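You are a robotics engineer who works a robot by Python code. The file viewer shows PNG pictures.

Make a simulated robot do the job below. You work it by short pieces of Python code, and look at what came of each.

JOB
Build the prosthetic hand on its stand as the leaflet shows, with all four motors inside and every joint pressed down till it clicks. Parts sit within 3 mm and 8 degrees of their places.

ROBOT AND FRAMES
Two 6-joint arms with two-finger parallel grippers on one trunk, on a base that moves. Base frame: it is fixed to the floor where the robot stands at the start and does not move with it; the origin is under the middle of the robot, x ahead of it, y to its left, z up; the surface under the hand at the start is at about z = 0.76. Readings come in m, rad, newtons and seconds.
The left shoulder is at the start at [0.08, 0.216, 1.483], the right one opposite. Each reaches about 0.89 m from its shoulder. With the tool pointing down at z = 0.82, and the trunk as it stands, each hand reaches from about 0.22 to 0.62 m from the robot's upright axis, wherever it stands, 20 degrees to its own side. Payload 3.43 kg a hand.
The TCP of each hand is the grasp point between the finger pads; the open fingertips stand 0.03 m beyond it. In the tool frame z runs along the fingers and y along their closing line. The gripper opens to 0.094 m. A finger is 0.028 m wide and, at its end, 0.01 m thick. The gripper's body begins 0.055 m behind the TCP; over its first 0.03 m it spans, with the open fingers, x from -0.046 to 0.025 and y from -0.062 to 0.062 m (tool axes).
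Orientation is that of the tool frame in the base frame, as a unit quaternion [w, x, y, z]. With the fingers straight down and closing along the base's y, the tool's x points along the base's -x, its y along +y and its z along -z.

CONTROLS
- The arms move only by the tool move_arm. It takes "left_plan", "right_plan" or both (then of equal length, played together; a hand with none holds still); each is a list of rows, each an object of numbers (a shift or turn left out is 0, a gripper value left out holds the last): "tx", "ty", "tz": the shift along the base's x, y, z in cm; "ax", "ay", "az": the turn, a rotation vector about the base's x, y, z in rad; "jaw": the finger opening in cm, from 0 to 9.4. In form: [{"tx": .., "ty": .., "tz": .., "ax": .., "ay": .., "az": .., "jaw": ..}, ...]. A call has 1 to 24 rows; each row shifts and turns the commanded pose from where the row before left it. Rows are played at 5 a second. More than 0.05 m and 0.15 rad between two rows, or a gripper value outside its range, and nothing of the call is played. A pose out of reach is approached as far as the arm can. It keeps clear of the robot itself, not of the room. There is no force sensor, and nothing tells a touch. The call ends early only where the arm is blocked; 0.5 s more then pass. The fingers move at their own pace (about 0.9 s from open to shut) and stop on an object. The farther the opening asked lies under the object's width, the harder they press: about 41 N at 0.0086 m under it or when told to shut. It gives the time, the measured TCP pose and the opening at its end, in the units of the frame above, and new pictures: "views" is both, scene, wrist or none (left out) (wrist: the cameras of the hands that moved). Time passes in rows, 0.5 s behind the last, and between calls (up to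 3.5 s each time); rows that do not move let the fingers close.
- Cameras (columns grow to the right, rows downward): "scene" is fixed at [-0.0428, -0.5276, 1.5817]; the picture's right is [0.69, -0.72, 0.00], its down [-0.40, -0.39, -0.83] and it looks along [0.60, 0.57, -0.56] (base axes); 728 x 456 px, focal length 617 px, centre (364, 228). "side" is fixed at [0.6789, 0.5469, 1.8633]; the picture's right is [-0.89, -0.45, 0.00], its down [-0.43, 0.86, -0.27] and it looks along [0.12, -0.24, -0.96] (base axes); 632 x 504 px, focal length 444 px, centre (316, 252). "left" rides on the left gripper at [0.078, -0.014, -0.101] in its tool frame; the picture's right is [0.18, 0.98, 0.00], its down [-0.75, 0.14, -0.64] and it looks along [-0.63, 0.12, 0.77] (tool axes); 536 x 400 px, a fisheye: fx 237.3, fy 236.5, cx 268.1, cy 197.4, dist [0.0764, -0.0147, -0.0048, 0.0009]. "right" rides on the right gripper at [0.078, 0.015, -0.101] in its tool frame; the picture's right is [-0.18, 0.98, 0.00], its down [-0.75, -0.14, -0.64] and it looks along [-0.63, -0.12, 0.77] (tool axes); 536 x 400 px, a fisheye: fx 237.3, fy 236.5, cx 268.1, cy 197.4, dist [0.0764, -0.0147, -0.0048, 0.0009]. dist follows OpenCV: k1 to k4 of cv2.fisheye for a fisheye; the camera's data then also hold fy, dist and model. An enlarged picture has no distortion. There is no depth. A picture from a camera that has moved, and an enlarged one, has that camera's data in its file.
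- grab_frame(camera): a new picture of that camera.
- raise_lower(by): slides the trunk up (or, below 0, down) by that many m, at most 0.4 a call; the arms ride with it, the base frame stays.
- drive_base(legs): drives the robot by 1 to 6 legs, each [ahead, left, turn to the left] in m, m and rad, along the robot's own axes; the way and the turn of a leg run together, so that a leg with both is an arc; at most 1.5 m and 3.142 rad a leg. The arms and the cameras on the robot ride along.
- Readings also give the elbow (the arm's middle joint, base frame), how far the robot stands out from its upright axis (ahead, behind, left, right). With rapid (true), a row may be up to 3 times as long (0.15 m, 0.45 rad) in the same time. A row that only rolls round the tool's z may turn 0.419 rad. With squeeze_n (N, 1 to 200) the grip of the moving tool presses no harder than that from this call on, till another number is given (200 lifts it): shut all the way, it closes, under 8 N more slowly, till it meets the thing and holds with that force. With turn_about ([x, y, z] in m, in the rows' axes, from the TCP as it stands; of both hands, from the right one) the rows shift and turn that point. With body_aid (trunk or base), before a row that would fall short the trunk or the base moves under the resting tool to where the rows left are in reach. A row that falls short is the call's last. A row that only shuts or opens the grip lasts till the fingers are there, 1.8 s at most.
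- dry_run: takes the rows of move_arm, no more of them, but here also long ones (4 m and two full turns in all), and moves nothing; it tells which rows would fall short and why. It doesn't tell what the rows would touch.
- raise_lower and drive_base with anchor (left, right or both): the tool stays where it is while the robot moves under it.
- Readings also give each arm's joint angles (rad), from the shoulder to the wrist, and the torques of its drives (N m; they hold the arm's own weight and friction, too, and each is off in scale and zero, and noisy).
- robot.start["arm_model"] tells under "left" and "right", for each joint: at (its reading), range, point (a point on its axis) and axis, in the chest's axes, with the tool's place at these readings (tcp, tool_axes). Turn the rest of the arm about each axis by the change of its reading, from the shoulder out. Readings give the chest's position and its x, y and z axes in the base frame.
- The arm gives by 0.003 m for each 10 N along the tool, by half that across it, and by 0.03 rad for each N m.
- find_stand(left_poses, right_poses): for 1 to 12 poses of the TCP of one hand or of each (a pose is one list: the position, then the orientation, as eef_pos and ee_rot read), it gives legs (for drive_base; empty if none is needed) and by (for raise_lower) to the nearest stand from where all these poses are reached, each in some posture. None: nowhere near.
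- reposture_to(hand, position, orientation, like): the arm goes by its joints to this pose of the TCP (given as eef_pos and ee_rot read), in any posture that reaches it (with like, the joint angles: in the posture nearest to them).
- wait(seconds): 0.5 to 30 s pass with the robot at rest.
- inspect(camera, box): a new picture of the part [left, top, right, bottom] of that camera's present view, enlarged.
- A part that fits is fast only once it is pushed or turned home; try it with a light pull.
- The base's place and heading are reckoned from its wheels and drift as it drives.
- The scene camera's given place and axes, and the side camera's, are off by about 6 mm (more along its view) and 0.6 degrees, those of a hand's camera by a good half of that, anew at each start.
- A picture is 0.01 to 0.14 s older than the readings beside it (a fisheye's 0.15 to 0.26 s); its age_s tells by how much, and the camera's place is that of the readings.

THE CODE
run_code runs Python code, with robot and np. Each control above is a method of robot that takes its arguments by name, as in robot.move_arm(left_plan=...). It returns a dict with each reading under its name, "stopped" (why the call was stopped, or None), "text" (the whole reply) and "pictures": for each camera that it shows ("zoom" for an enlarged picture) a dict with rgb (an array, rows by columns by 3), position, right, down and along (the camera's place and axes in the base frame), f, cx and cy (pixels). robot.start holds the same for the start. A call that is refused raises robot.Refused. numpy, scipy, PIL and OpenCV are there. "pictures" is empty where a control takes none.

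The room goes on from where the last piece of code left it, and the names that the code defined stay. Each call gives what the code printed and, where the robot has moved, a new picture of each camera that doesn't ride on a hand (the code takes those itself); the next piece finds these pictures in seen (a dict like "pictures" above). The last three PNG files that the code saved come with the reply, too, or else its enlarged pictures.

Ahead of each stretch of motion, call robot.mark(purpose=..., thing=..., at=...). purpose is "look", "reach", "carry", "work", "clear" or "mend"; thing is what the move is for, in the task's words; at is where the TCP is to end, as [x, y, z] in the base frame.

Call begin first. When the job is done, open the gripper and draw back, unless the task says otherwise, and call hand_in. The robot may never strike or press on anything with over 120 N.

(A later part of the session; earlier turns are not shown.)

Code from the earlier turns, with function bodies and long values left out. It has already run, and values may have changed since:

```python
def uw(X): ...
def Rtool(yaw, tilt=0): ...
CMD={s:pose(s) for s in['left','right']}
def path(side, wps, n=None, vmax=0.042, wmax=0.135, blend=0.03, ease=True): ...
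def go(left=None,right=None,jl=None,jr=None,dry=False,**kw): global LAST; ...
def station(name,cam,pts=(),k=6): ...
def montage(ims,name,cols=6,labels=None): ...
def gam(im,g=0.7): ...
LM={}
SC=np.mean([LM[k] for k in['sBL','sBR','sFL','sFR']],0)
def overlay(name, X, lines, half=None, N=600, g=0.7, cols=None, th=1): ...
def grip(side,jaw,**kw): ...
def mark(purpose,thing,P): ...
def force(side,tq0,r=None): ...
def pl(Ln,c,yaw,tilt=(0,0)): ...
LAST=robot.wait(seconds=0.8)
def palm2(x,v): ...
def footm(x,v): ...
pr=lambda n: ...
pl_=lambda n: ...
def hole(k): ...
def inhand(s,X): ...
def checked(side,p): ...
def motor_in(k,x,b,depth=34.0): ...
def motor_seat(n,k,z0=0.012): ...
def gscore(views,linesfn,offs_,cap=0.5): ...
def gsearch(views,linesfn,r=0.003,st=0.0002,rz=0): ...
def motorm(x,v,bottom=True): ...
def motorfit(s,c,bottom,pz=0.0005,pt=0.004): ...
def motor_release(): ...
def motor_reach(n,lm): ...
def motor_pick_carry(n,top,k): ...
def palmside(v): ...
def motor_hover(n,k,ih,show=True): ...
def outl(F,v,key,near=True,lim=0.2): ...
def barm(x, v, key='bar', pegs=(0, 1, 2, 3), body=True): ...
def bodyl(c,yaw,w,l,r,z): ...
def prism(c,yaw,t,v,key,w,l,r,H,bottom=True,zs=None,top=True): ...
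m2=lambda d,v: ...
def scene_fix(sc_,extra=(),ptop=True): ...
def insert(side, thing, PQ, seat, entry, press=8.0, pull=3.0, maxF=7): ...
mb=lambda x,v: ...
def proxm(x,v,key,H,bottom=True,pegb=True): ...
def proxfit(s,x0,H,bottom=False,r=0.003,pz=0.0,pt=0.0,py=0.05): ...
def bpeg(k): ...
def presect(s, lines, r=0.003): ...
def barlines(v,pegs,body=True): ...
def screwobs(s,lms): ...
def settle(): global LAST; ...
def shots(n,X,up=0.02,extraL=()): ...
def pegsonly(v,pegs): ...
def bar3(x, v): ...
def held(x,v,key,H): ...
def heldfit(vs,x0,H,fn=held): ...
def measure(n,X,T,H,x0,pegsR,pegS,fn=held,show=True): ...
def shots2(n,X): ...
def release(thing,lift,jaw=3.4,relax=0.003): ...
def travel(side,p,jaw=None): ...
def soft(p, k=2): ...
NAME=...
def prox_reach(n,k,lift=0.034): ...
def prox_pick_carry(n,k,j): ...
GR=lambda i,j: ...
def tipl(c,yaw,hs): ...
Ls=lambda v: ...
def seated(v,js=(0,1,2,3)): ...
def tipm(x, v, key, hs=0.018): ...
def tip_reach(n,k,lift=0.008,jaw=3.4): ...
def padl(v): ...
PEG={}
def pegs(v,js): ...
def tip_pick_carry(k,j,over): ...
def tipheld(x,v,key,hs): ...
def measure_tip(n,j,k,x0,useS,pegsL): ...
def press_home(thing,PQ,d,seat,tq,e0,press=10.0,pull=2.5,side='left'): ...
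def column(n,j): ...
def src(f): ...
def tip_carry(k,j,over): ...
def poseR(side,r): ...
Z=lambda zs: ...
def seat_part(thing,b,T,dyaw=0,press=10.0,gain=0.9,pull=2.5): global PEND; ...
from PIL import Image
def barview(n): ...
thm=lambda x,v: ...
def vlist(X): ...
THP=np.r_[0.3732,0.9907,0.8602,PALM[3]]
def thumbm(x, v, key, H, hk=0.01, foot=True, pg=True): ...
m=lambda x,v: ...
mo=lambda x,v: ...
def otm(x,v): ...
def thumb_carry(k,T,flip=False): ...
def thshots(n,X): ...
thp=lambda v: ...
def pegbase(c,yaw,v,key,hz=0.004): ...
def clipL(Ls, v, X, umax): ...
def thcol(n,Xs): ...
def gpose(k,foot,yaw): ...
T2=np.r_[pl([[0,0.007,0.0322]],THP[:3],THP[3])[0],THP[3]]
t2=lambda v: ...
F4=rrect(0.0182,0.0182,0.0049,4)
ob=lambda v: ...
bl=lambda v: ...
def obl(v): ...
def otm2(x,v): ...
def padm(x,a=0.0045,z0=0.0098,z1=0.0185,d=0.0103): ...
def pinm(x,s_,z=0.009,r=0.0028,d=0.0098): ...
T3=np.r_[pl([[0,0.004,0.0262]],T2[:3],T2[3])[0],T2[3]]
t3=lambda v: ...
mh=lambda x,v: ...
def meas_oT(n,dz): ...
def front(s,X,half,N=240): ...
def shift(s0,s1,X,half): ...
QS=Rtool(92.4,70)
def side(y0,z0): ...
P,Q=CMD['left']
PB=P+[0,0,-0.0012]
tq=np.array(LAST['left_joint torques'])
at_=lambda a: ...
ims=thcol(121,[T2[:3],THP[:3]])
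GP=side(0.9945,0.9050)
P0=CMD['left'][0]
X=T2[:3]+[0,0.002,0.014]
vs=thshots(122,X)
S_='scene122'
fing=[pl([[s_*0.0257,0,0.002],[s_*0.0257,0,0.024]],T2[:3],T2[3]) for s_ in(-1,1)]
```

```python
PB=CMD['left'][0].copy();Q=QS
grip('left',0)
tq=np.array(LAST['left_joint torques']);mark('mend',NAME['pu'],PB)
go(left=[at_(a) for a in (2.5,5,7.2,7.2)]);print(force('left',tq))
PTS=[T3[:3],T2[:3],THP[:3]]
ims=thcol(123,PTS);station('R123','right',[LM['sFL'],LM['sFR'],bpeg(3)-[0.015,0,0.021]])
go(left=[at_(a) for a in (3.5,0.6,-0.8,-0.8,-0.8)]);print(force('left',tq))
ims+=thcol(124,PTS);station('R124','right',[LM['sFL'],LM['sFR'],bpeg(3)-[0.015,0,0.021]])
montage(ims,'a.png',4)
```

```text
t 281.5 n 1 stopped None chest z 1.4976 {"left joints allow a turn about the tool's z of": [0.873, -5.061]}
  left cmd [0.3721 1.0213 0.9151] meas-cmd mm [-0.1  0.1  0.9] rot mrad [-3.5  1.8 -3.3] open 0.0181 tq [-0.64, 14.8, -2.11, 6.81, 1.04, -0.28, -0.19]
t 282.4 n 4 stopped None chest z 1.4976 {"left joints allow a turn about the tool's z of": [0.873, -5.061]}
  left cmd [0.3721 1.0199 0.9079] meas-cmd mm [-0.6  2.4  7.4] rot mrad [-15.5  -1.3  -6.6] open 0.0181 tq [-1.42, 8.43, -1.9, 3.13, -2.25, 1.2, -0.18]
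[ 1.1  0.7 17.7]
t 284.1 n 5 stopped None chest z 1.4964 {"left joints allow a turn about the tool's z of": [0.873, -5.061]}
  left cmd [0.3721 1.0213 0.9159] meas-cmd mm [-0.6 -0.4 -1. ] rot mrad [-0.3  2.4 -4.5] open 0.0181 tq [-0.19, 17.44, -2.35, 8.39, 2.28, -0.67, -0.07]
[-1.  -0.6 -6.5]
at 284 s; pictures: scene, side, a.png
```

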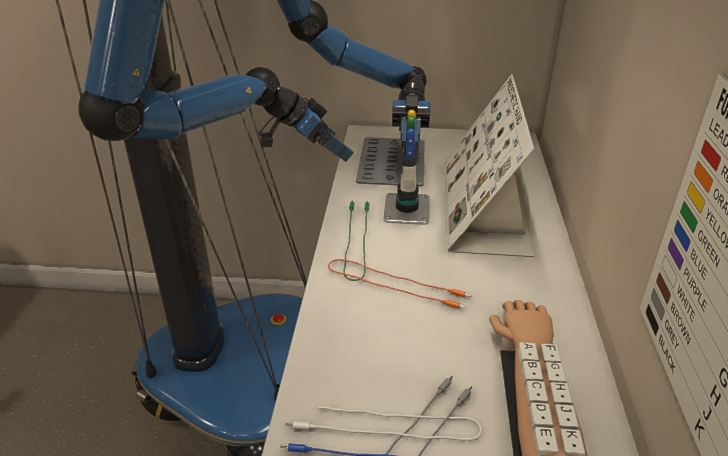

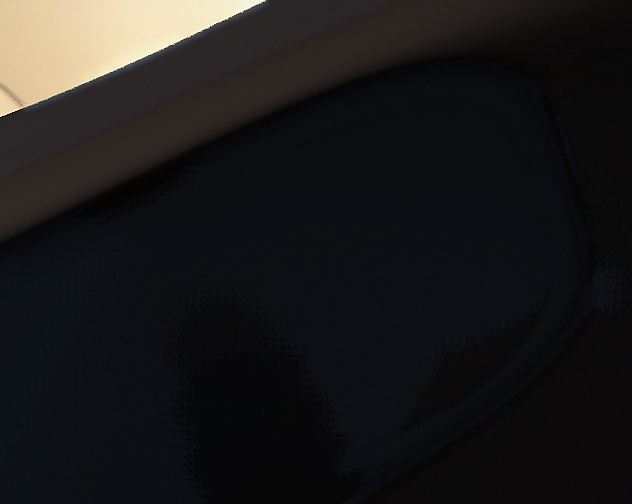

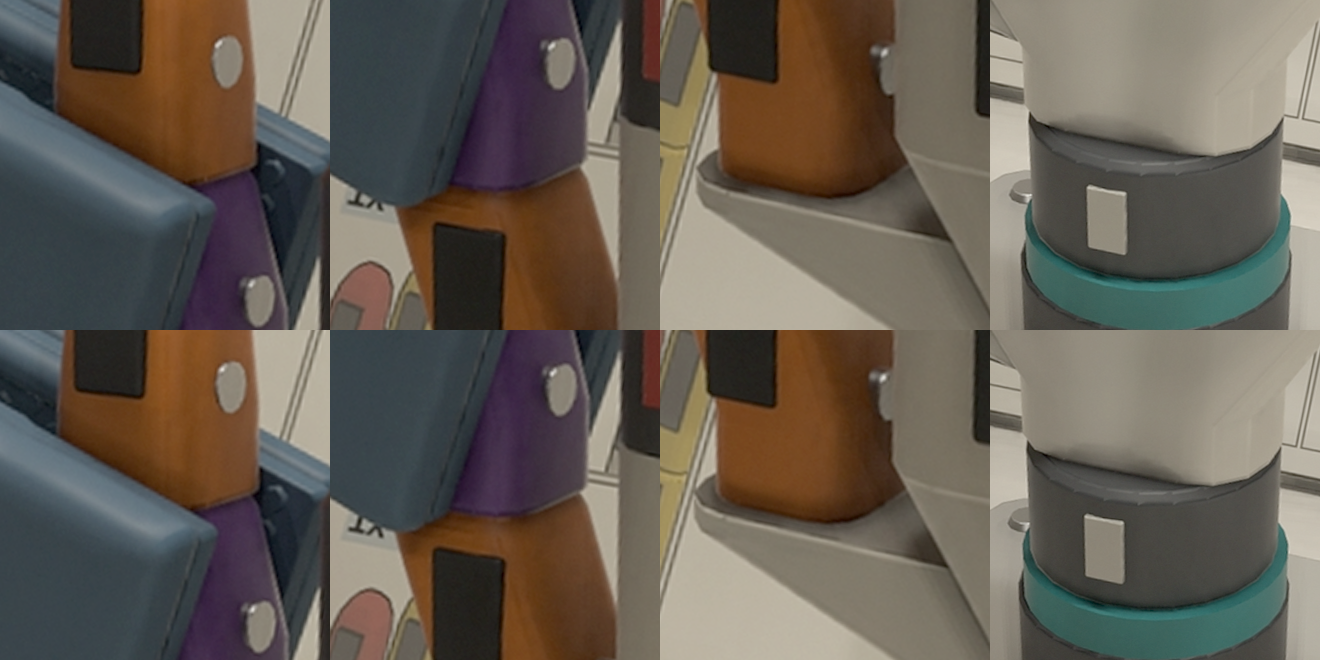

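```python
mark('clear',NAME['pu'],PB)
go(left=[at_(1.0)],jl=3.6)
if LAST['left_opening']<0.03: grip('left',3.6)
fe={'standscrewL':(LM['sFL'],0.007),'standscrewR':(LM['sFR'],0.007),'wristpatch':([0.3535,0.930,0.812],0.008),'palmpadL':([0.3580,0.9635,0.877],0.005),'palmpadR':([0.3602,0.897,0.8955],0.005),'patchR':([0.358,0.9635,0.9145],0.007),'patchB':([0.361,0.896,0.9145],0.007),'orpad':([0.363,0.9935,0.877],0.009),'tippad':([0.363,1.0015,0.934],0.007)}
for k,(X_,h_) in fe.items():
    d_,c_=shift('R123','R124',X_,h_);print(k,np.round(X_,3),np.round(d_,2),round(float(c_),2))
```

```text
t 285.5 n 1 stopped None chest z 1.4972 {"left joints allow a turn about the tool's z of": [0.873, -5.061]}
  left cmd [0.3721 1.0211 0.9141] meas-cmd mm [-0.6 -0.9  0.4] rot mrad [-3.1  2.9 -1.7] open 0.0362 tq [-0.2, 13.92, -1.95, 6.75, 0.97, -0.39, -0.22]
standscrewL [0.331 0.982 0.769] [-0.52  0.14] 0.99
standscrewR [0.334 0.877 0.769] [-0.63  0.09] 0.99
wristpatch [0.354 0.93  0.812] [-0.49  0.16] 1.0
palmpadL [0.358 0.964 0.877] [-0.12  0.3 ] 1.0
palmpadR [0.36  0.897 0.896] [-0.04 -0.12] 1.0
patchR [0.358 0.964 0.914] [0.09 0.3 ] 0.98
patchB [0.361 0.896 0.914] [ 0.07 -0.14] 0.98
orpad [0.363 0.994 0.877] [0.   0.35] 0.99
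tippad [0.363 1.002 0.934] [0.55 0.75] 1.0
at 285 s; pictures: scene, side
```

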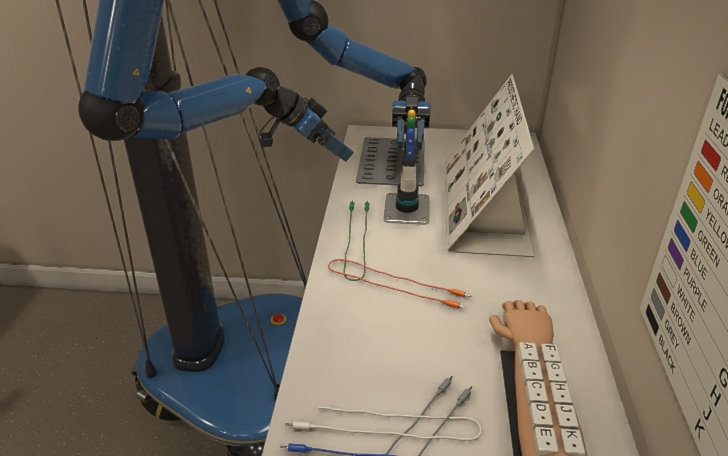

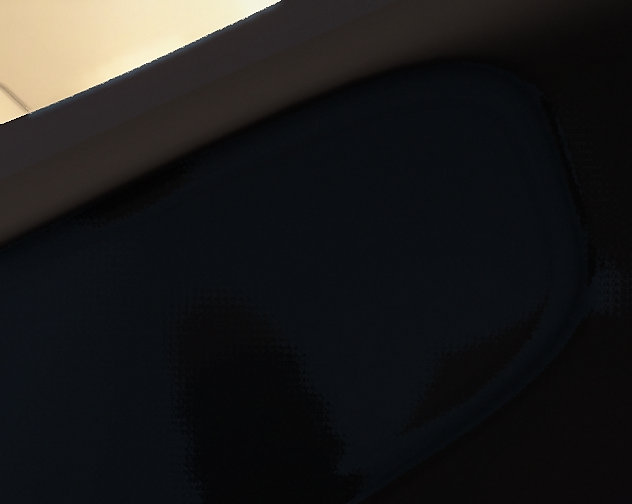

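```python
fe2={k:fe[k] for k in('wristpatch','palmpadR','patchB')};fe2['palmpadLtop']=([0.3578,0.9635,0.8955],0.004)
for a_,b_ in [('R96','R97'),('R120','R121'),('R117','R118'),('R123','R124'),('R88','R89')]:
    o={}
    for k,(X_,h_) in fe2.items():
        try:
            d_,c_=shift(a_,b_,X_,h_);o[k]=(np.round(d_,2).tolist(),round(float(c_),2))
        except Exception as e: o[k]=None
    print(a_,b_,o)
fe3={'palmpadR':([0.3602,0.897,0.8955],0.005),'patchG':([0.360,0.9185,0.9145],0.007),'lowG':([0.3656,0.9183,0.9585],0.0065),'tipG':([0.3656,0.9183,0.9785],0.005)}
station('R125','right',[PEG[2][:3],bpeg(2)-[0,0,0.01],bpeg(3)-[0.015,0,0.021]])
for s in ['R77','R79','R83','R85','R86','R87','R89','R90','R92','R115','R125']:
    o={}
    for k,(X_,h_) in fe3.items():
        try: o[k]=shift('R83',s,X_,h_)[0]
        except Exception: o[k]=np.array([np.nan,np.nan])
    print(s,'bar-palm',np.round(o['patchG']-o['palmpadR'],2),'low-bar',np.round(o['lowG']-o['patchG'],2),'tip-low',np.round(o['tipG']-o['lowG'],2))
```

```text
R96 R97 {'wristpatch': ([2.33, -0.91], 1.0), 'palmpadR': ([nan, nan], 1.0), 'patchB': ([2.61, -1.91], 0.98), 'palmpadLtop': ([nan, nan], 0.79)}
R120 R121 {'wristpatch': ([1.15, 1.3], 1.0), 'palmpadR': ([1.68, 0.7], 1.0), 'patchB': ([1.52, 0.64], 0.91), 'palmpadLtop': ([1.7, 1.2], 1.0)}
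R117 R118 {'wristpatch': ([0.1, -1.75], 1.0), 'palmpadR': ([0.42, -1.86], 1.0), 'patchB': ([2.42, -1.8], 0.92), 'palmpadLtop': ([0.27, -1.58], 1.0)}
R123 R124 {'wristpatch': ([-0.49, 0.16], 1.0), 'palmpadR': ([-0.04, -0.12], 1.0), 'patchB': ([0.07, -0.14], 0.98), 'palmpadLtop': ([-0.05, 0.21], 1.0)}
R88 R89 {'wristpatch': ([-1.04, 0.56], 1.0), 'palmpadR': ([-1.14, 0.56], 1.0), 'patchB': ([-1.39, 0.55], 0.98), 'palmpadLtop': ([-1.15, 0.35], 1.0)}
R77 bar-palm [-0.55  0.07] low-bar [-0.06  0.04] tip-low [0.37 1.07]
R79 bar-palm [0.01 0.13] low-bar [-0.1   0.08] tip-low [ 0.   -0.04]
R83 bar-palm [-0. -0.] low-bar [-0. -0.] tip-low [0. 0.]
R85 bar-palm [-0.22  1.94] low-bar [ 0.43 -0.03] tip-low [0.2  0.03]
R86 bar-palm [ 0.49 -0.02] low-bar [ 0.01 -0.37] tip-low [nan nan]
R87 bar-palm [-0.01  2.49] low-bar [ 0.44 -0.29] tip-low [nan nan]
R89 bar-palm [-0.21  0.08] low-bar [ 0.41 -0.22] tip-low [ 0.22 -0.05]
R90 bar-palm [-0.35 -0.21] low-bar [-0.07 -0.17] tip-low [-0.05 -0.01]
R92 bar-palm [-0.3   1.03] low-bar [ 0.52 -0.03] tip-low [0.24 0.01]
R115 bar-palm [0.18 0.24] low-bar [ 0.01 -0.49] tip-low [-0.02 -0.1 ]
R125 bar-palm [0.12 0.26] low-bar [-0.07 -0.46] tip-low [-0.07 -0.07]
at 285 s; pictures: 1538_zoom.png, 1539_zoom.png, 1540_zoom.png
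```

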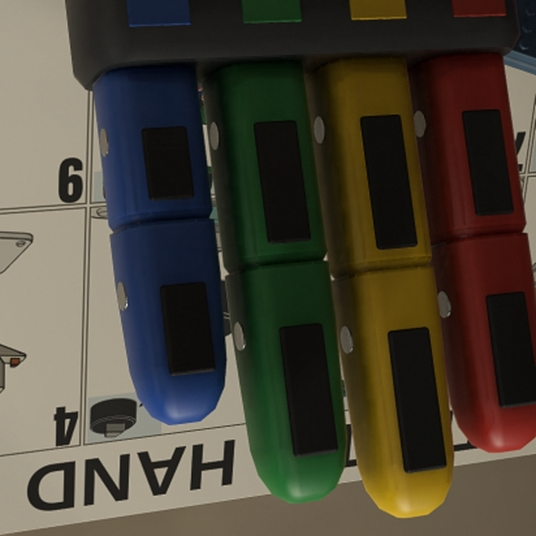

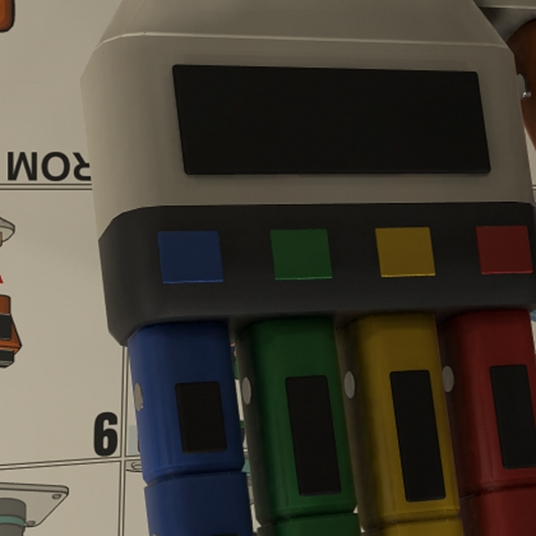

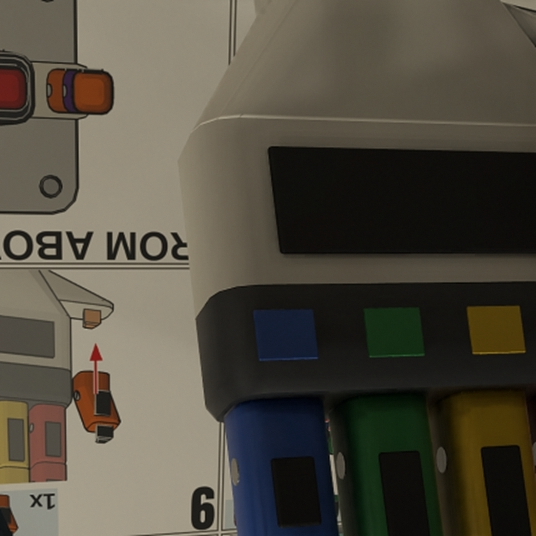

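```python
P0,Q0=CMD['left'];E=np.array([0.335,1.15,0.985]);mark('clear','prosthetic hand',E)
p=soft(path('left',[(P0+[-0.002,0.05,0.012],None),(E,Rtool(92.4,45))],blend=0.025),1)
travel('left',p,[3.6,3.6,6,9.4])
pts=[PEG[1][:3]+[0,0,0.02],bpeg(1)-[0,0,0.02],T2[:3],np.array([SC[0],SC[1],0.812]),bpeg(3)-[0.015,0,0.021]]
station('R126','right',pts);station('R126','right',[np.array([0.375,0.945,0.89])],k=2.2);station('L126','left',[np.array([0.375,0.98,0.90])],k=2.6)
for s in ['R98','R103','R108','R126']:
    o={k:shift('R126',s,X_,h_)[0] for k,(X_,h_) in dict(p=fe3['palmpadR'],g=fe3['patchG']).items()};print(s,'bar-palm',np.round(o['g']-o['p'],2))
presect('R126',barlines('R126',()))
mo3=lambda v:outl(pl(F4,THP[:3],THP[3]),v,'z1',True,0.3)+outl(pl(F4,T2[:3],T2[3]),v,'z2',True,0.3)+outl(pl(F4,T3[:3],T3[3]),v,'z3',True,0.3)
z=robot.inspect(camera='right',box=[205,50,335,255])['pictures']['zoom']['rgb'][::-1,::-1]
Image.fromarray(gam(z,0.8)).resize((z.shape[1]*3//2,z.shape[0]*3//2),Image.LANCZOS).save('a.png')
montage([overlay('R126',T2[:3]+[0,0,0.01],mo3('R126'),0.05,600),overlay('L126',[0.375,0.98,0.90],[],0.12,600)],'b.png',2)
s0=robot.start['pictures']['scene']['rgb'];s1=robot.grab_frame(camera='scene')['pictures']['scene']['rgb']
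Image.fromarray(np.concatenate([s0,s1],1)).save('c.png')
```

```text
t 288.0 n 9 stopped None chest z 1.4972 {"left joints allow a turn about the tool's z of": [1.047, -4.887]}
  left cmd [0.335 1.15  0.985] meas-cmd mm [-0.6  0.6  1.4] rot mrad [-2.9 -2.1  0.1] open 0.094 tq [-1.0, 13.37, -1.85, 7.69, 0.79, -0.07, -0.23]
R98 bar-palm [0.11 0.01]
R103 bar-palm [0.02 0.01]
R108 bar-palm [-0.07  0.09]
R126 bar-palm [ 0. -0.]
R126 d [-0.1 -0.8 -0.6  0.3  0.9 -1.3] 110 110
at 288 s; pictures: scene, side, a.png, b.png, c.png
```

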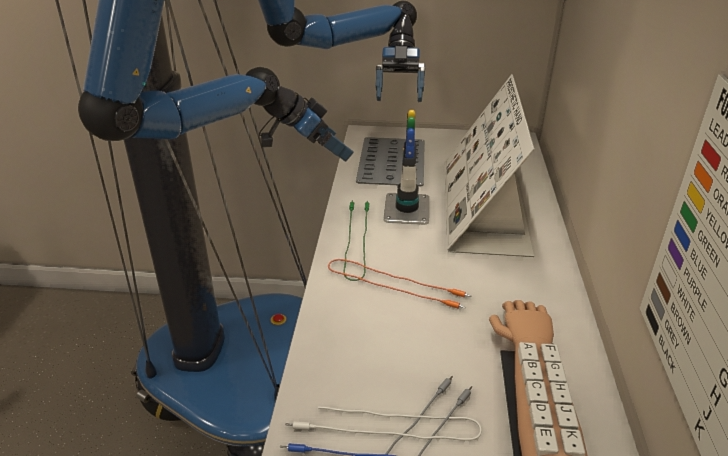

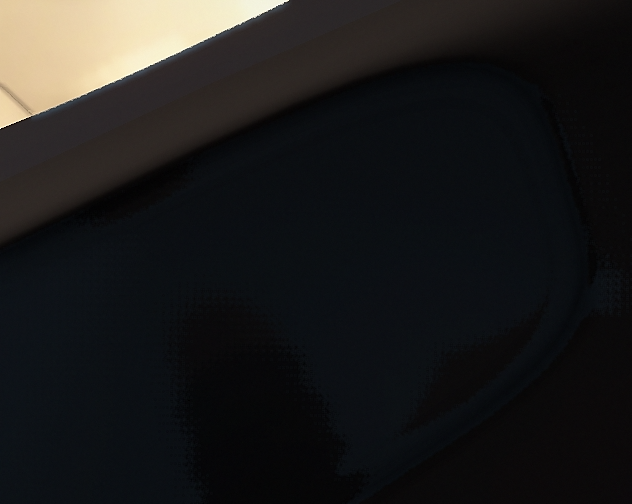

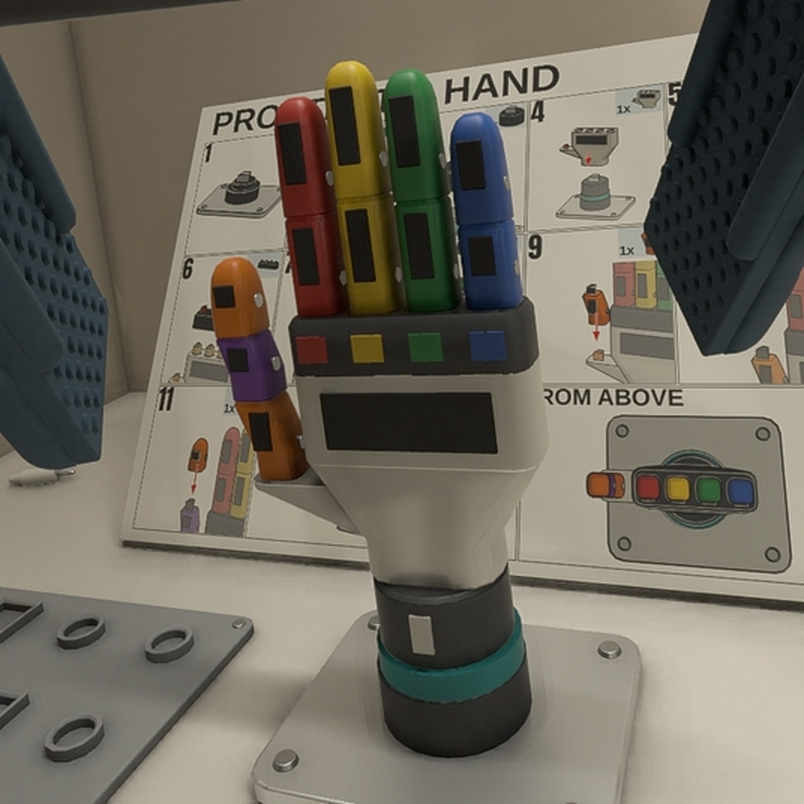

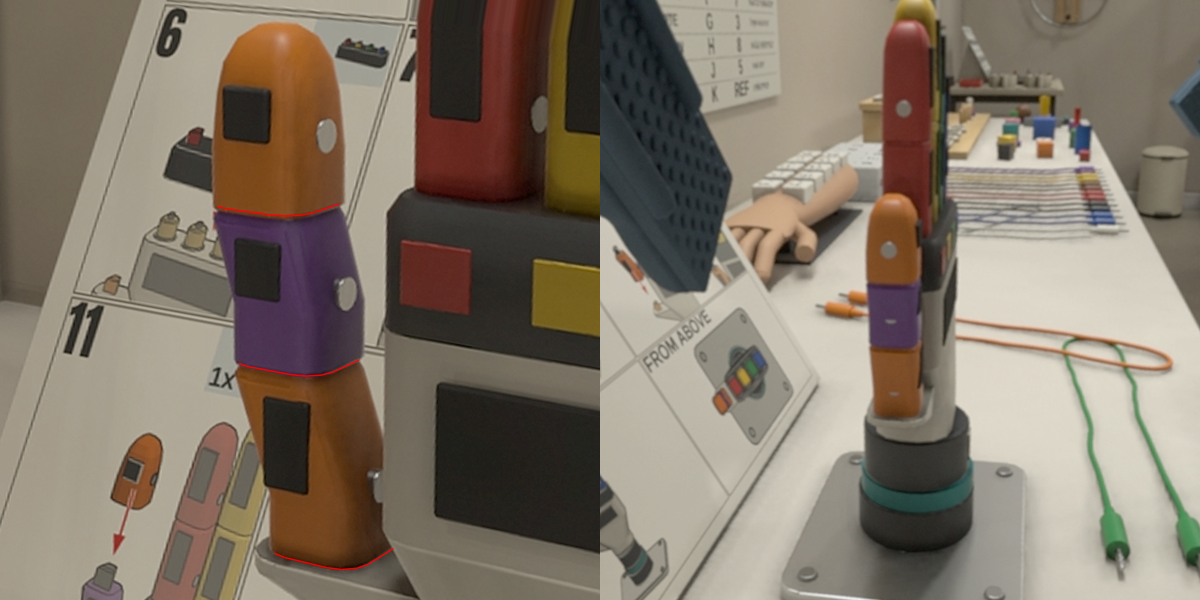

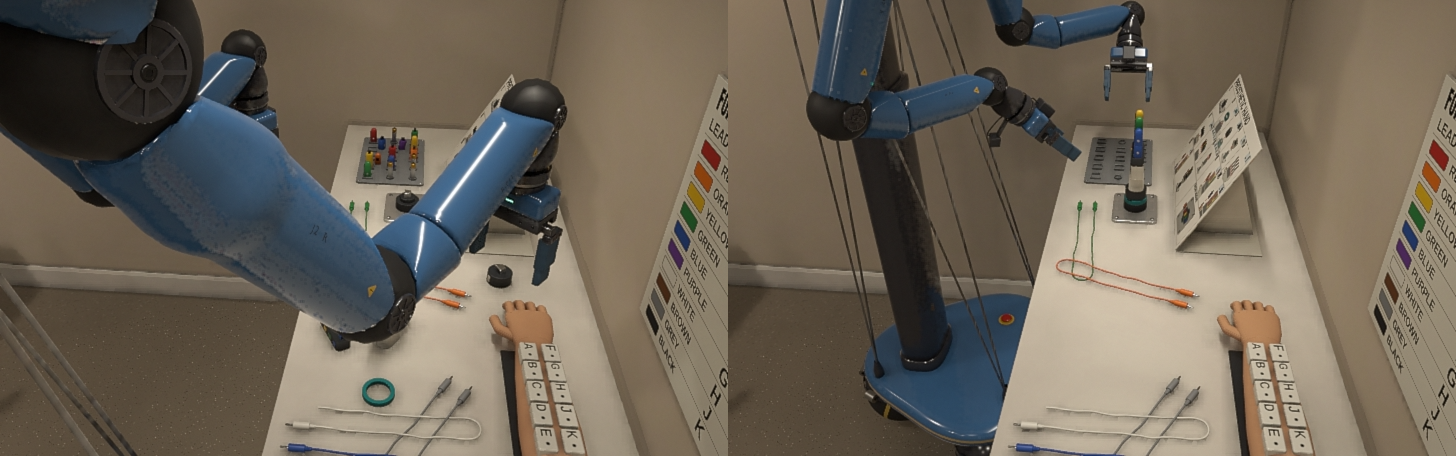

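```python
z=robot.inspect(camera='right',box=[340,105,392,150])['pictures']['zoom']['rgb'][::-1,::-1]
Image.fromarray(gam(z,0.8)).save('a.png')
Image.fromarray(robot.start['pictures']['side']['rgb']).resize((1264,1008),Image.LANCZOS).save('b.png')
```

```text
at 288 s; pictures: a.png, b.png
```

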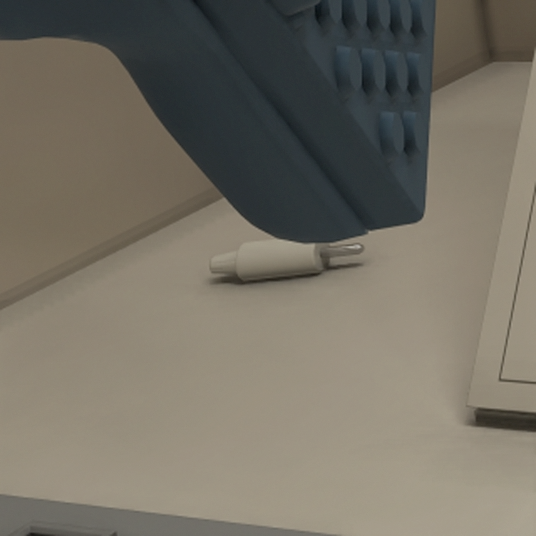

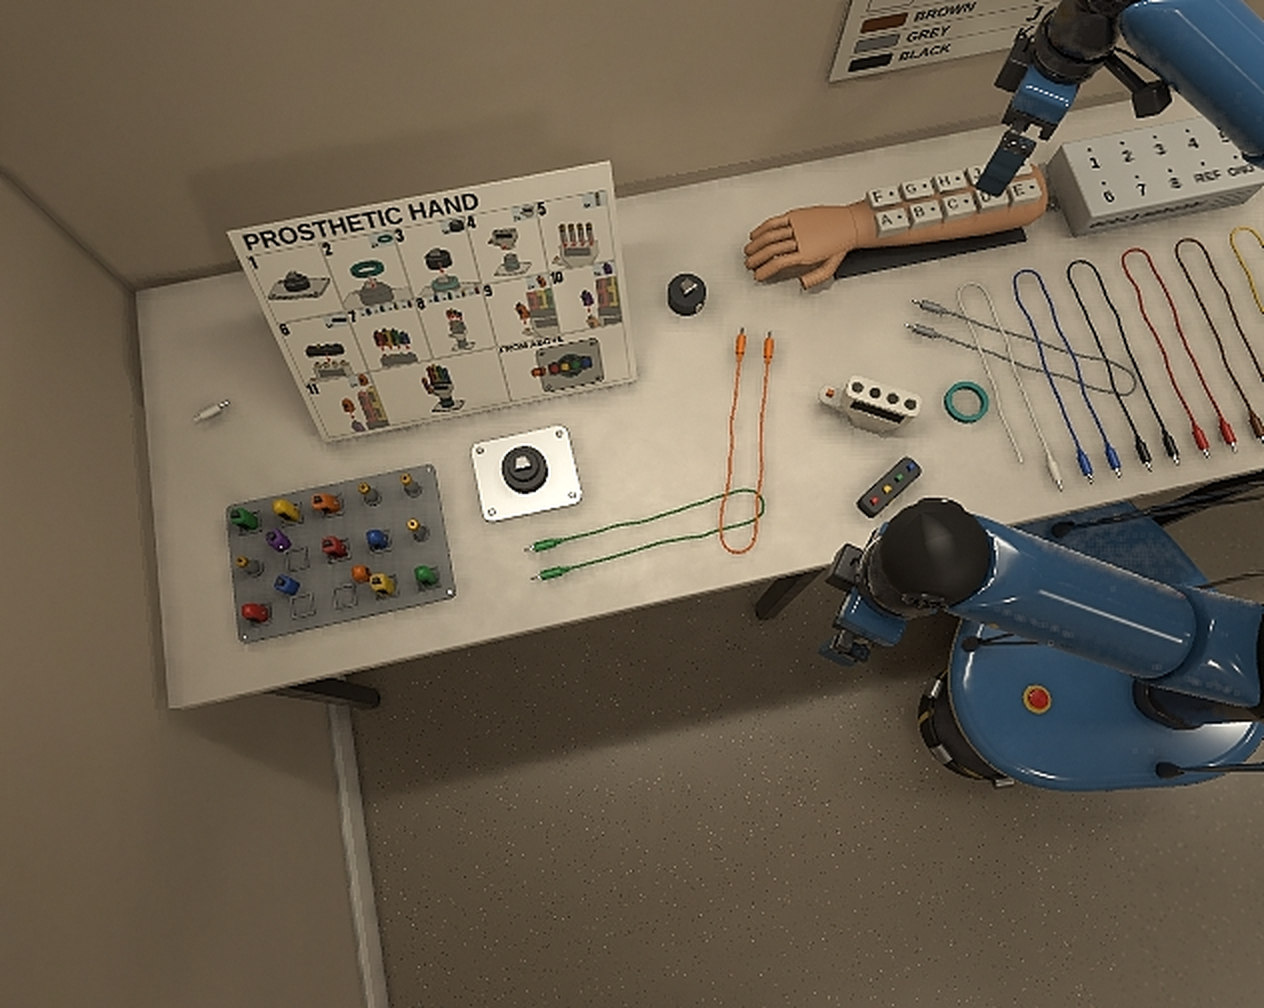

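Request:
hand_in()

```text
Handed in.
```

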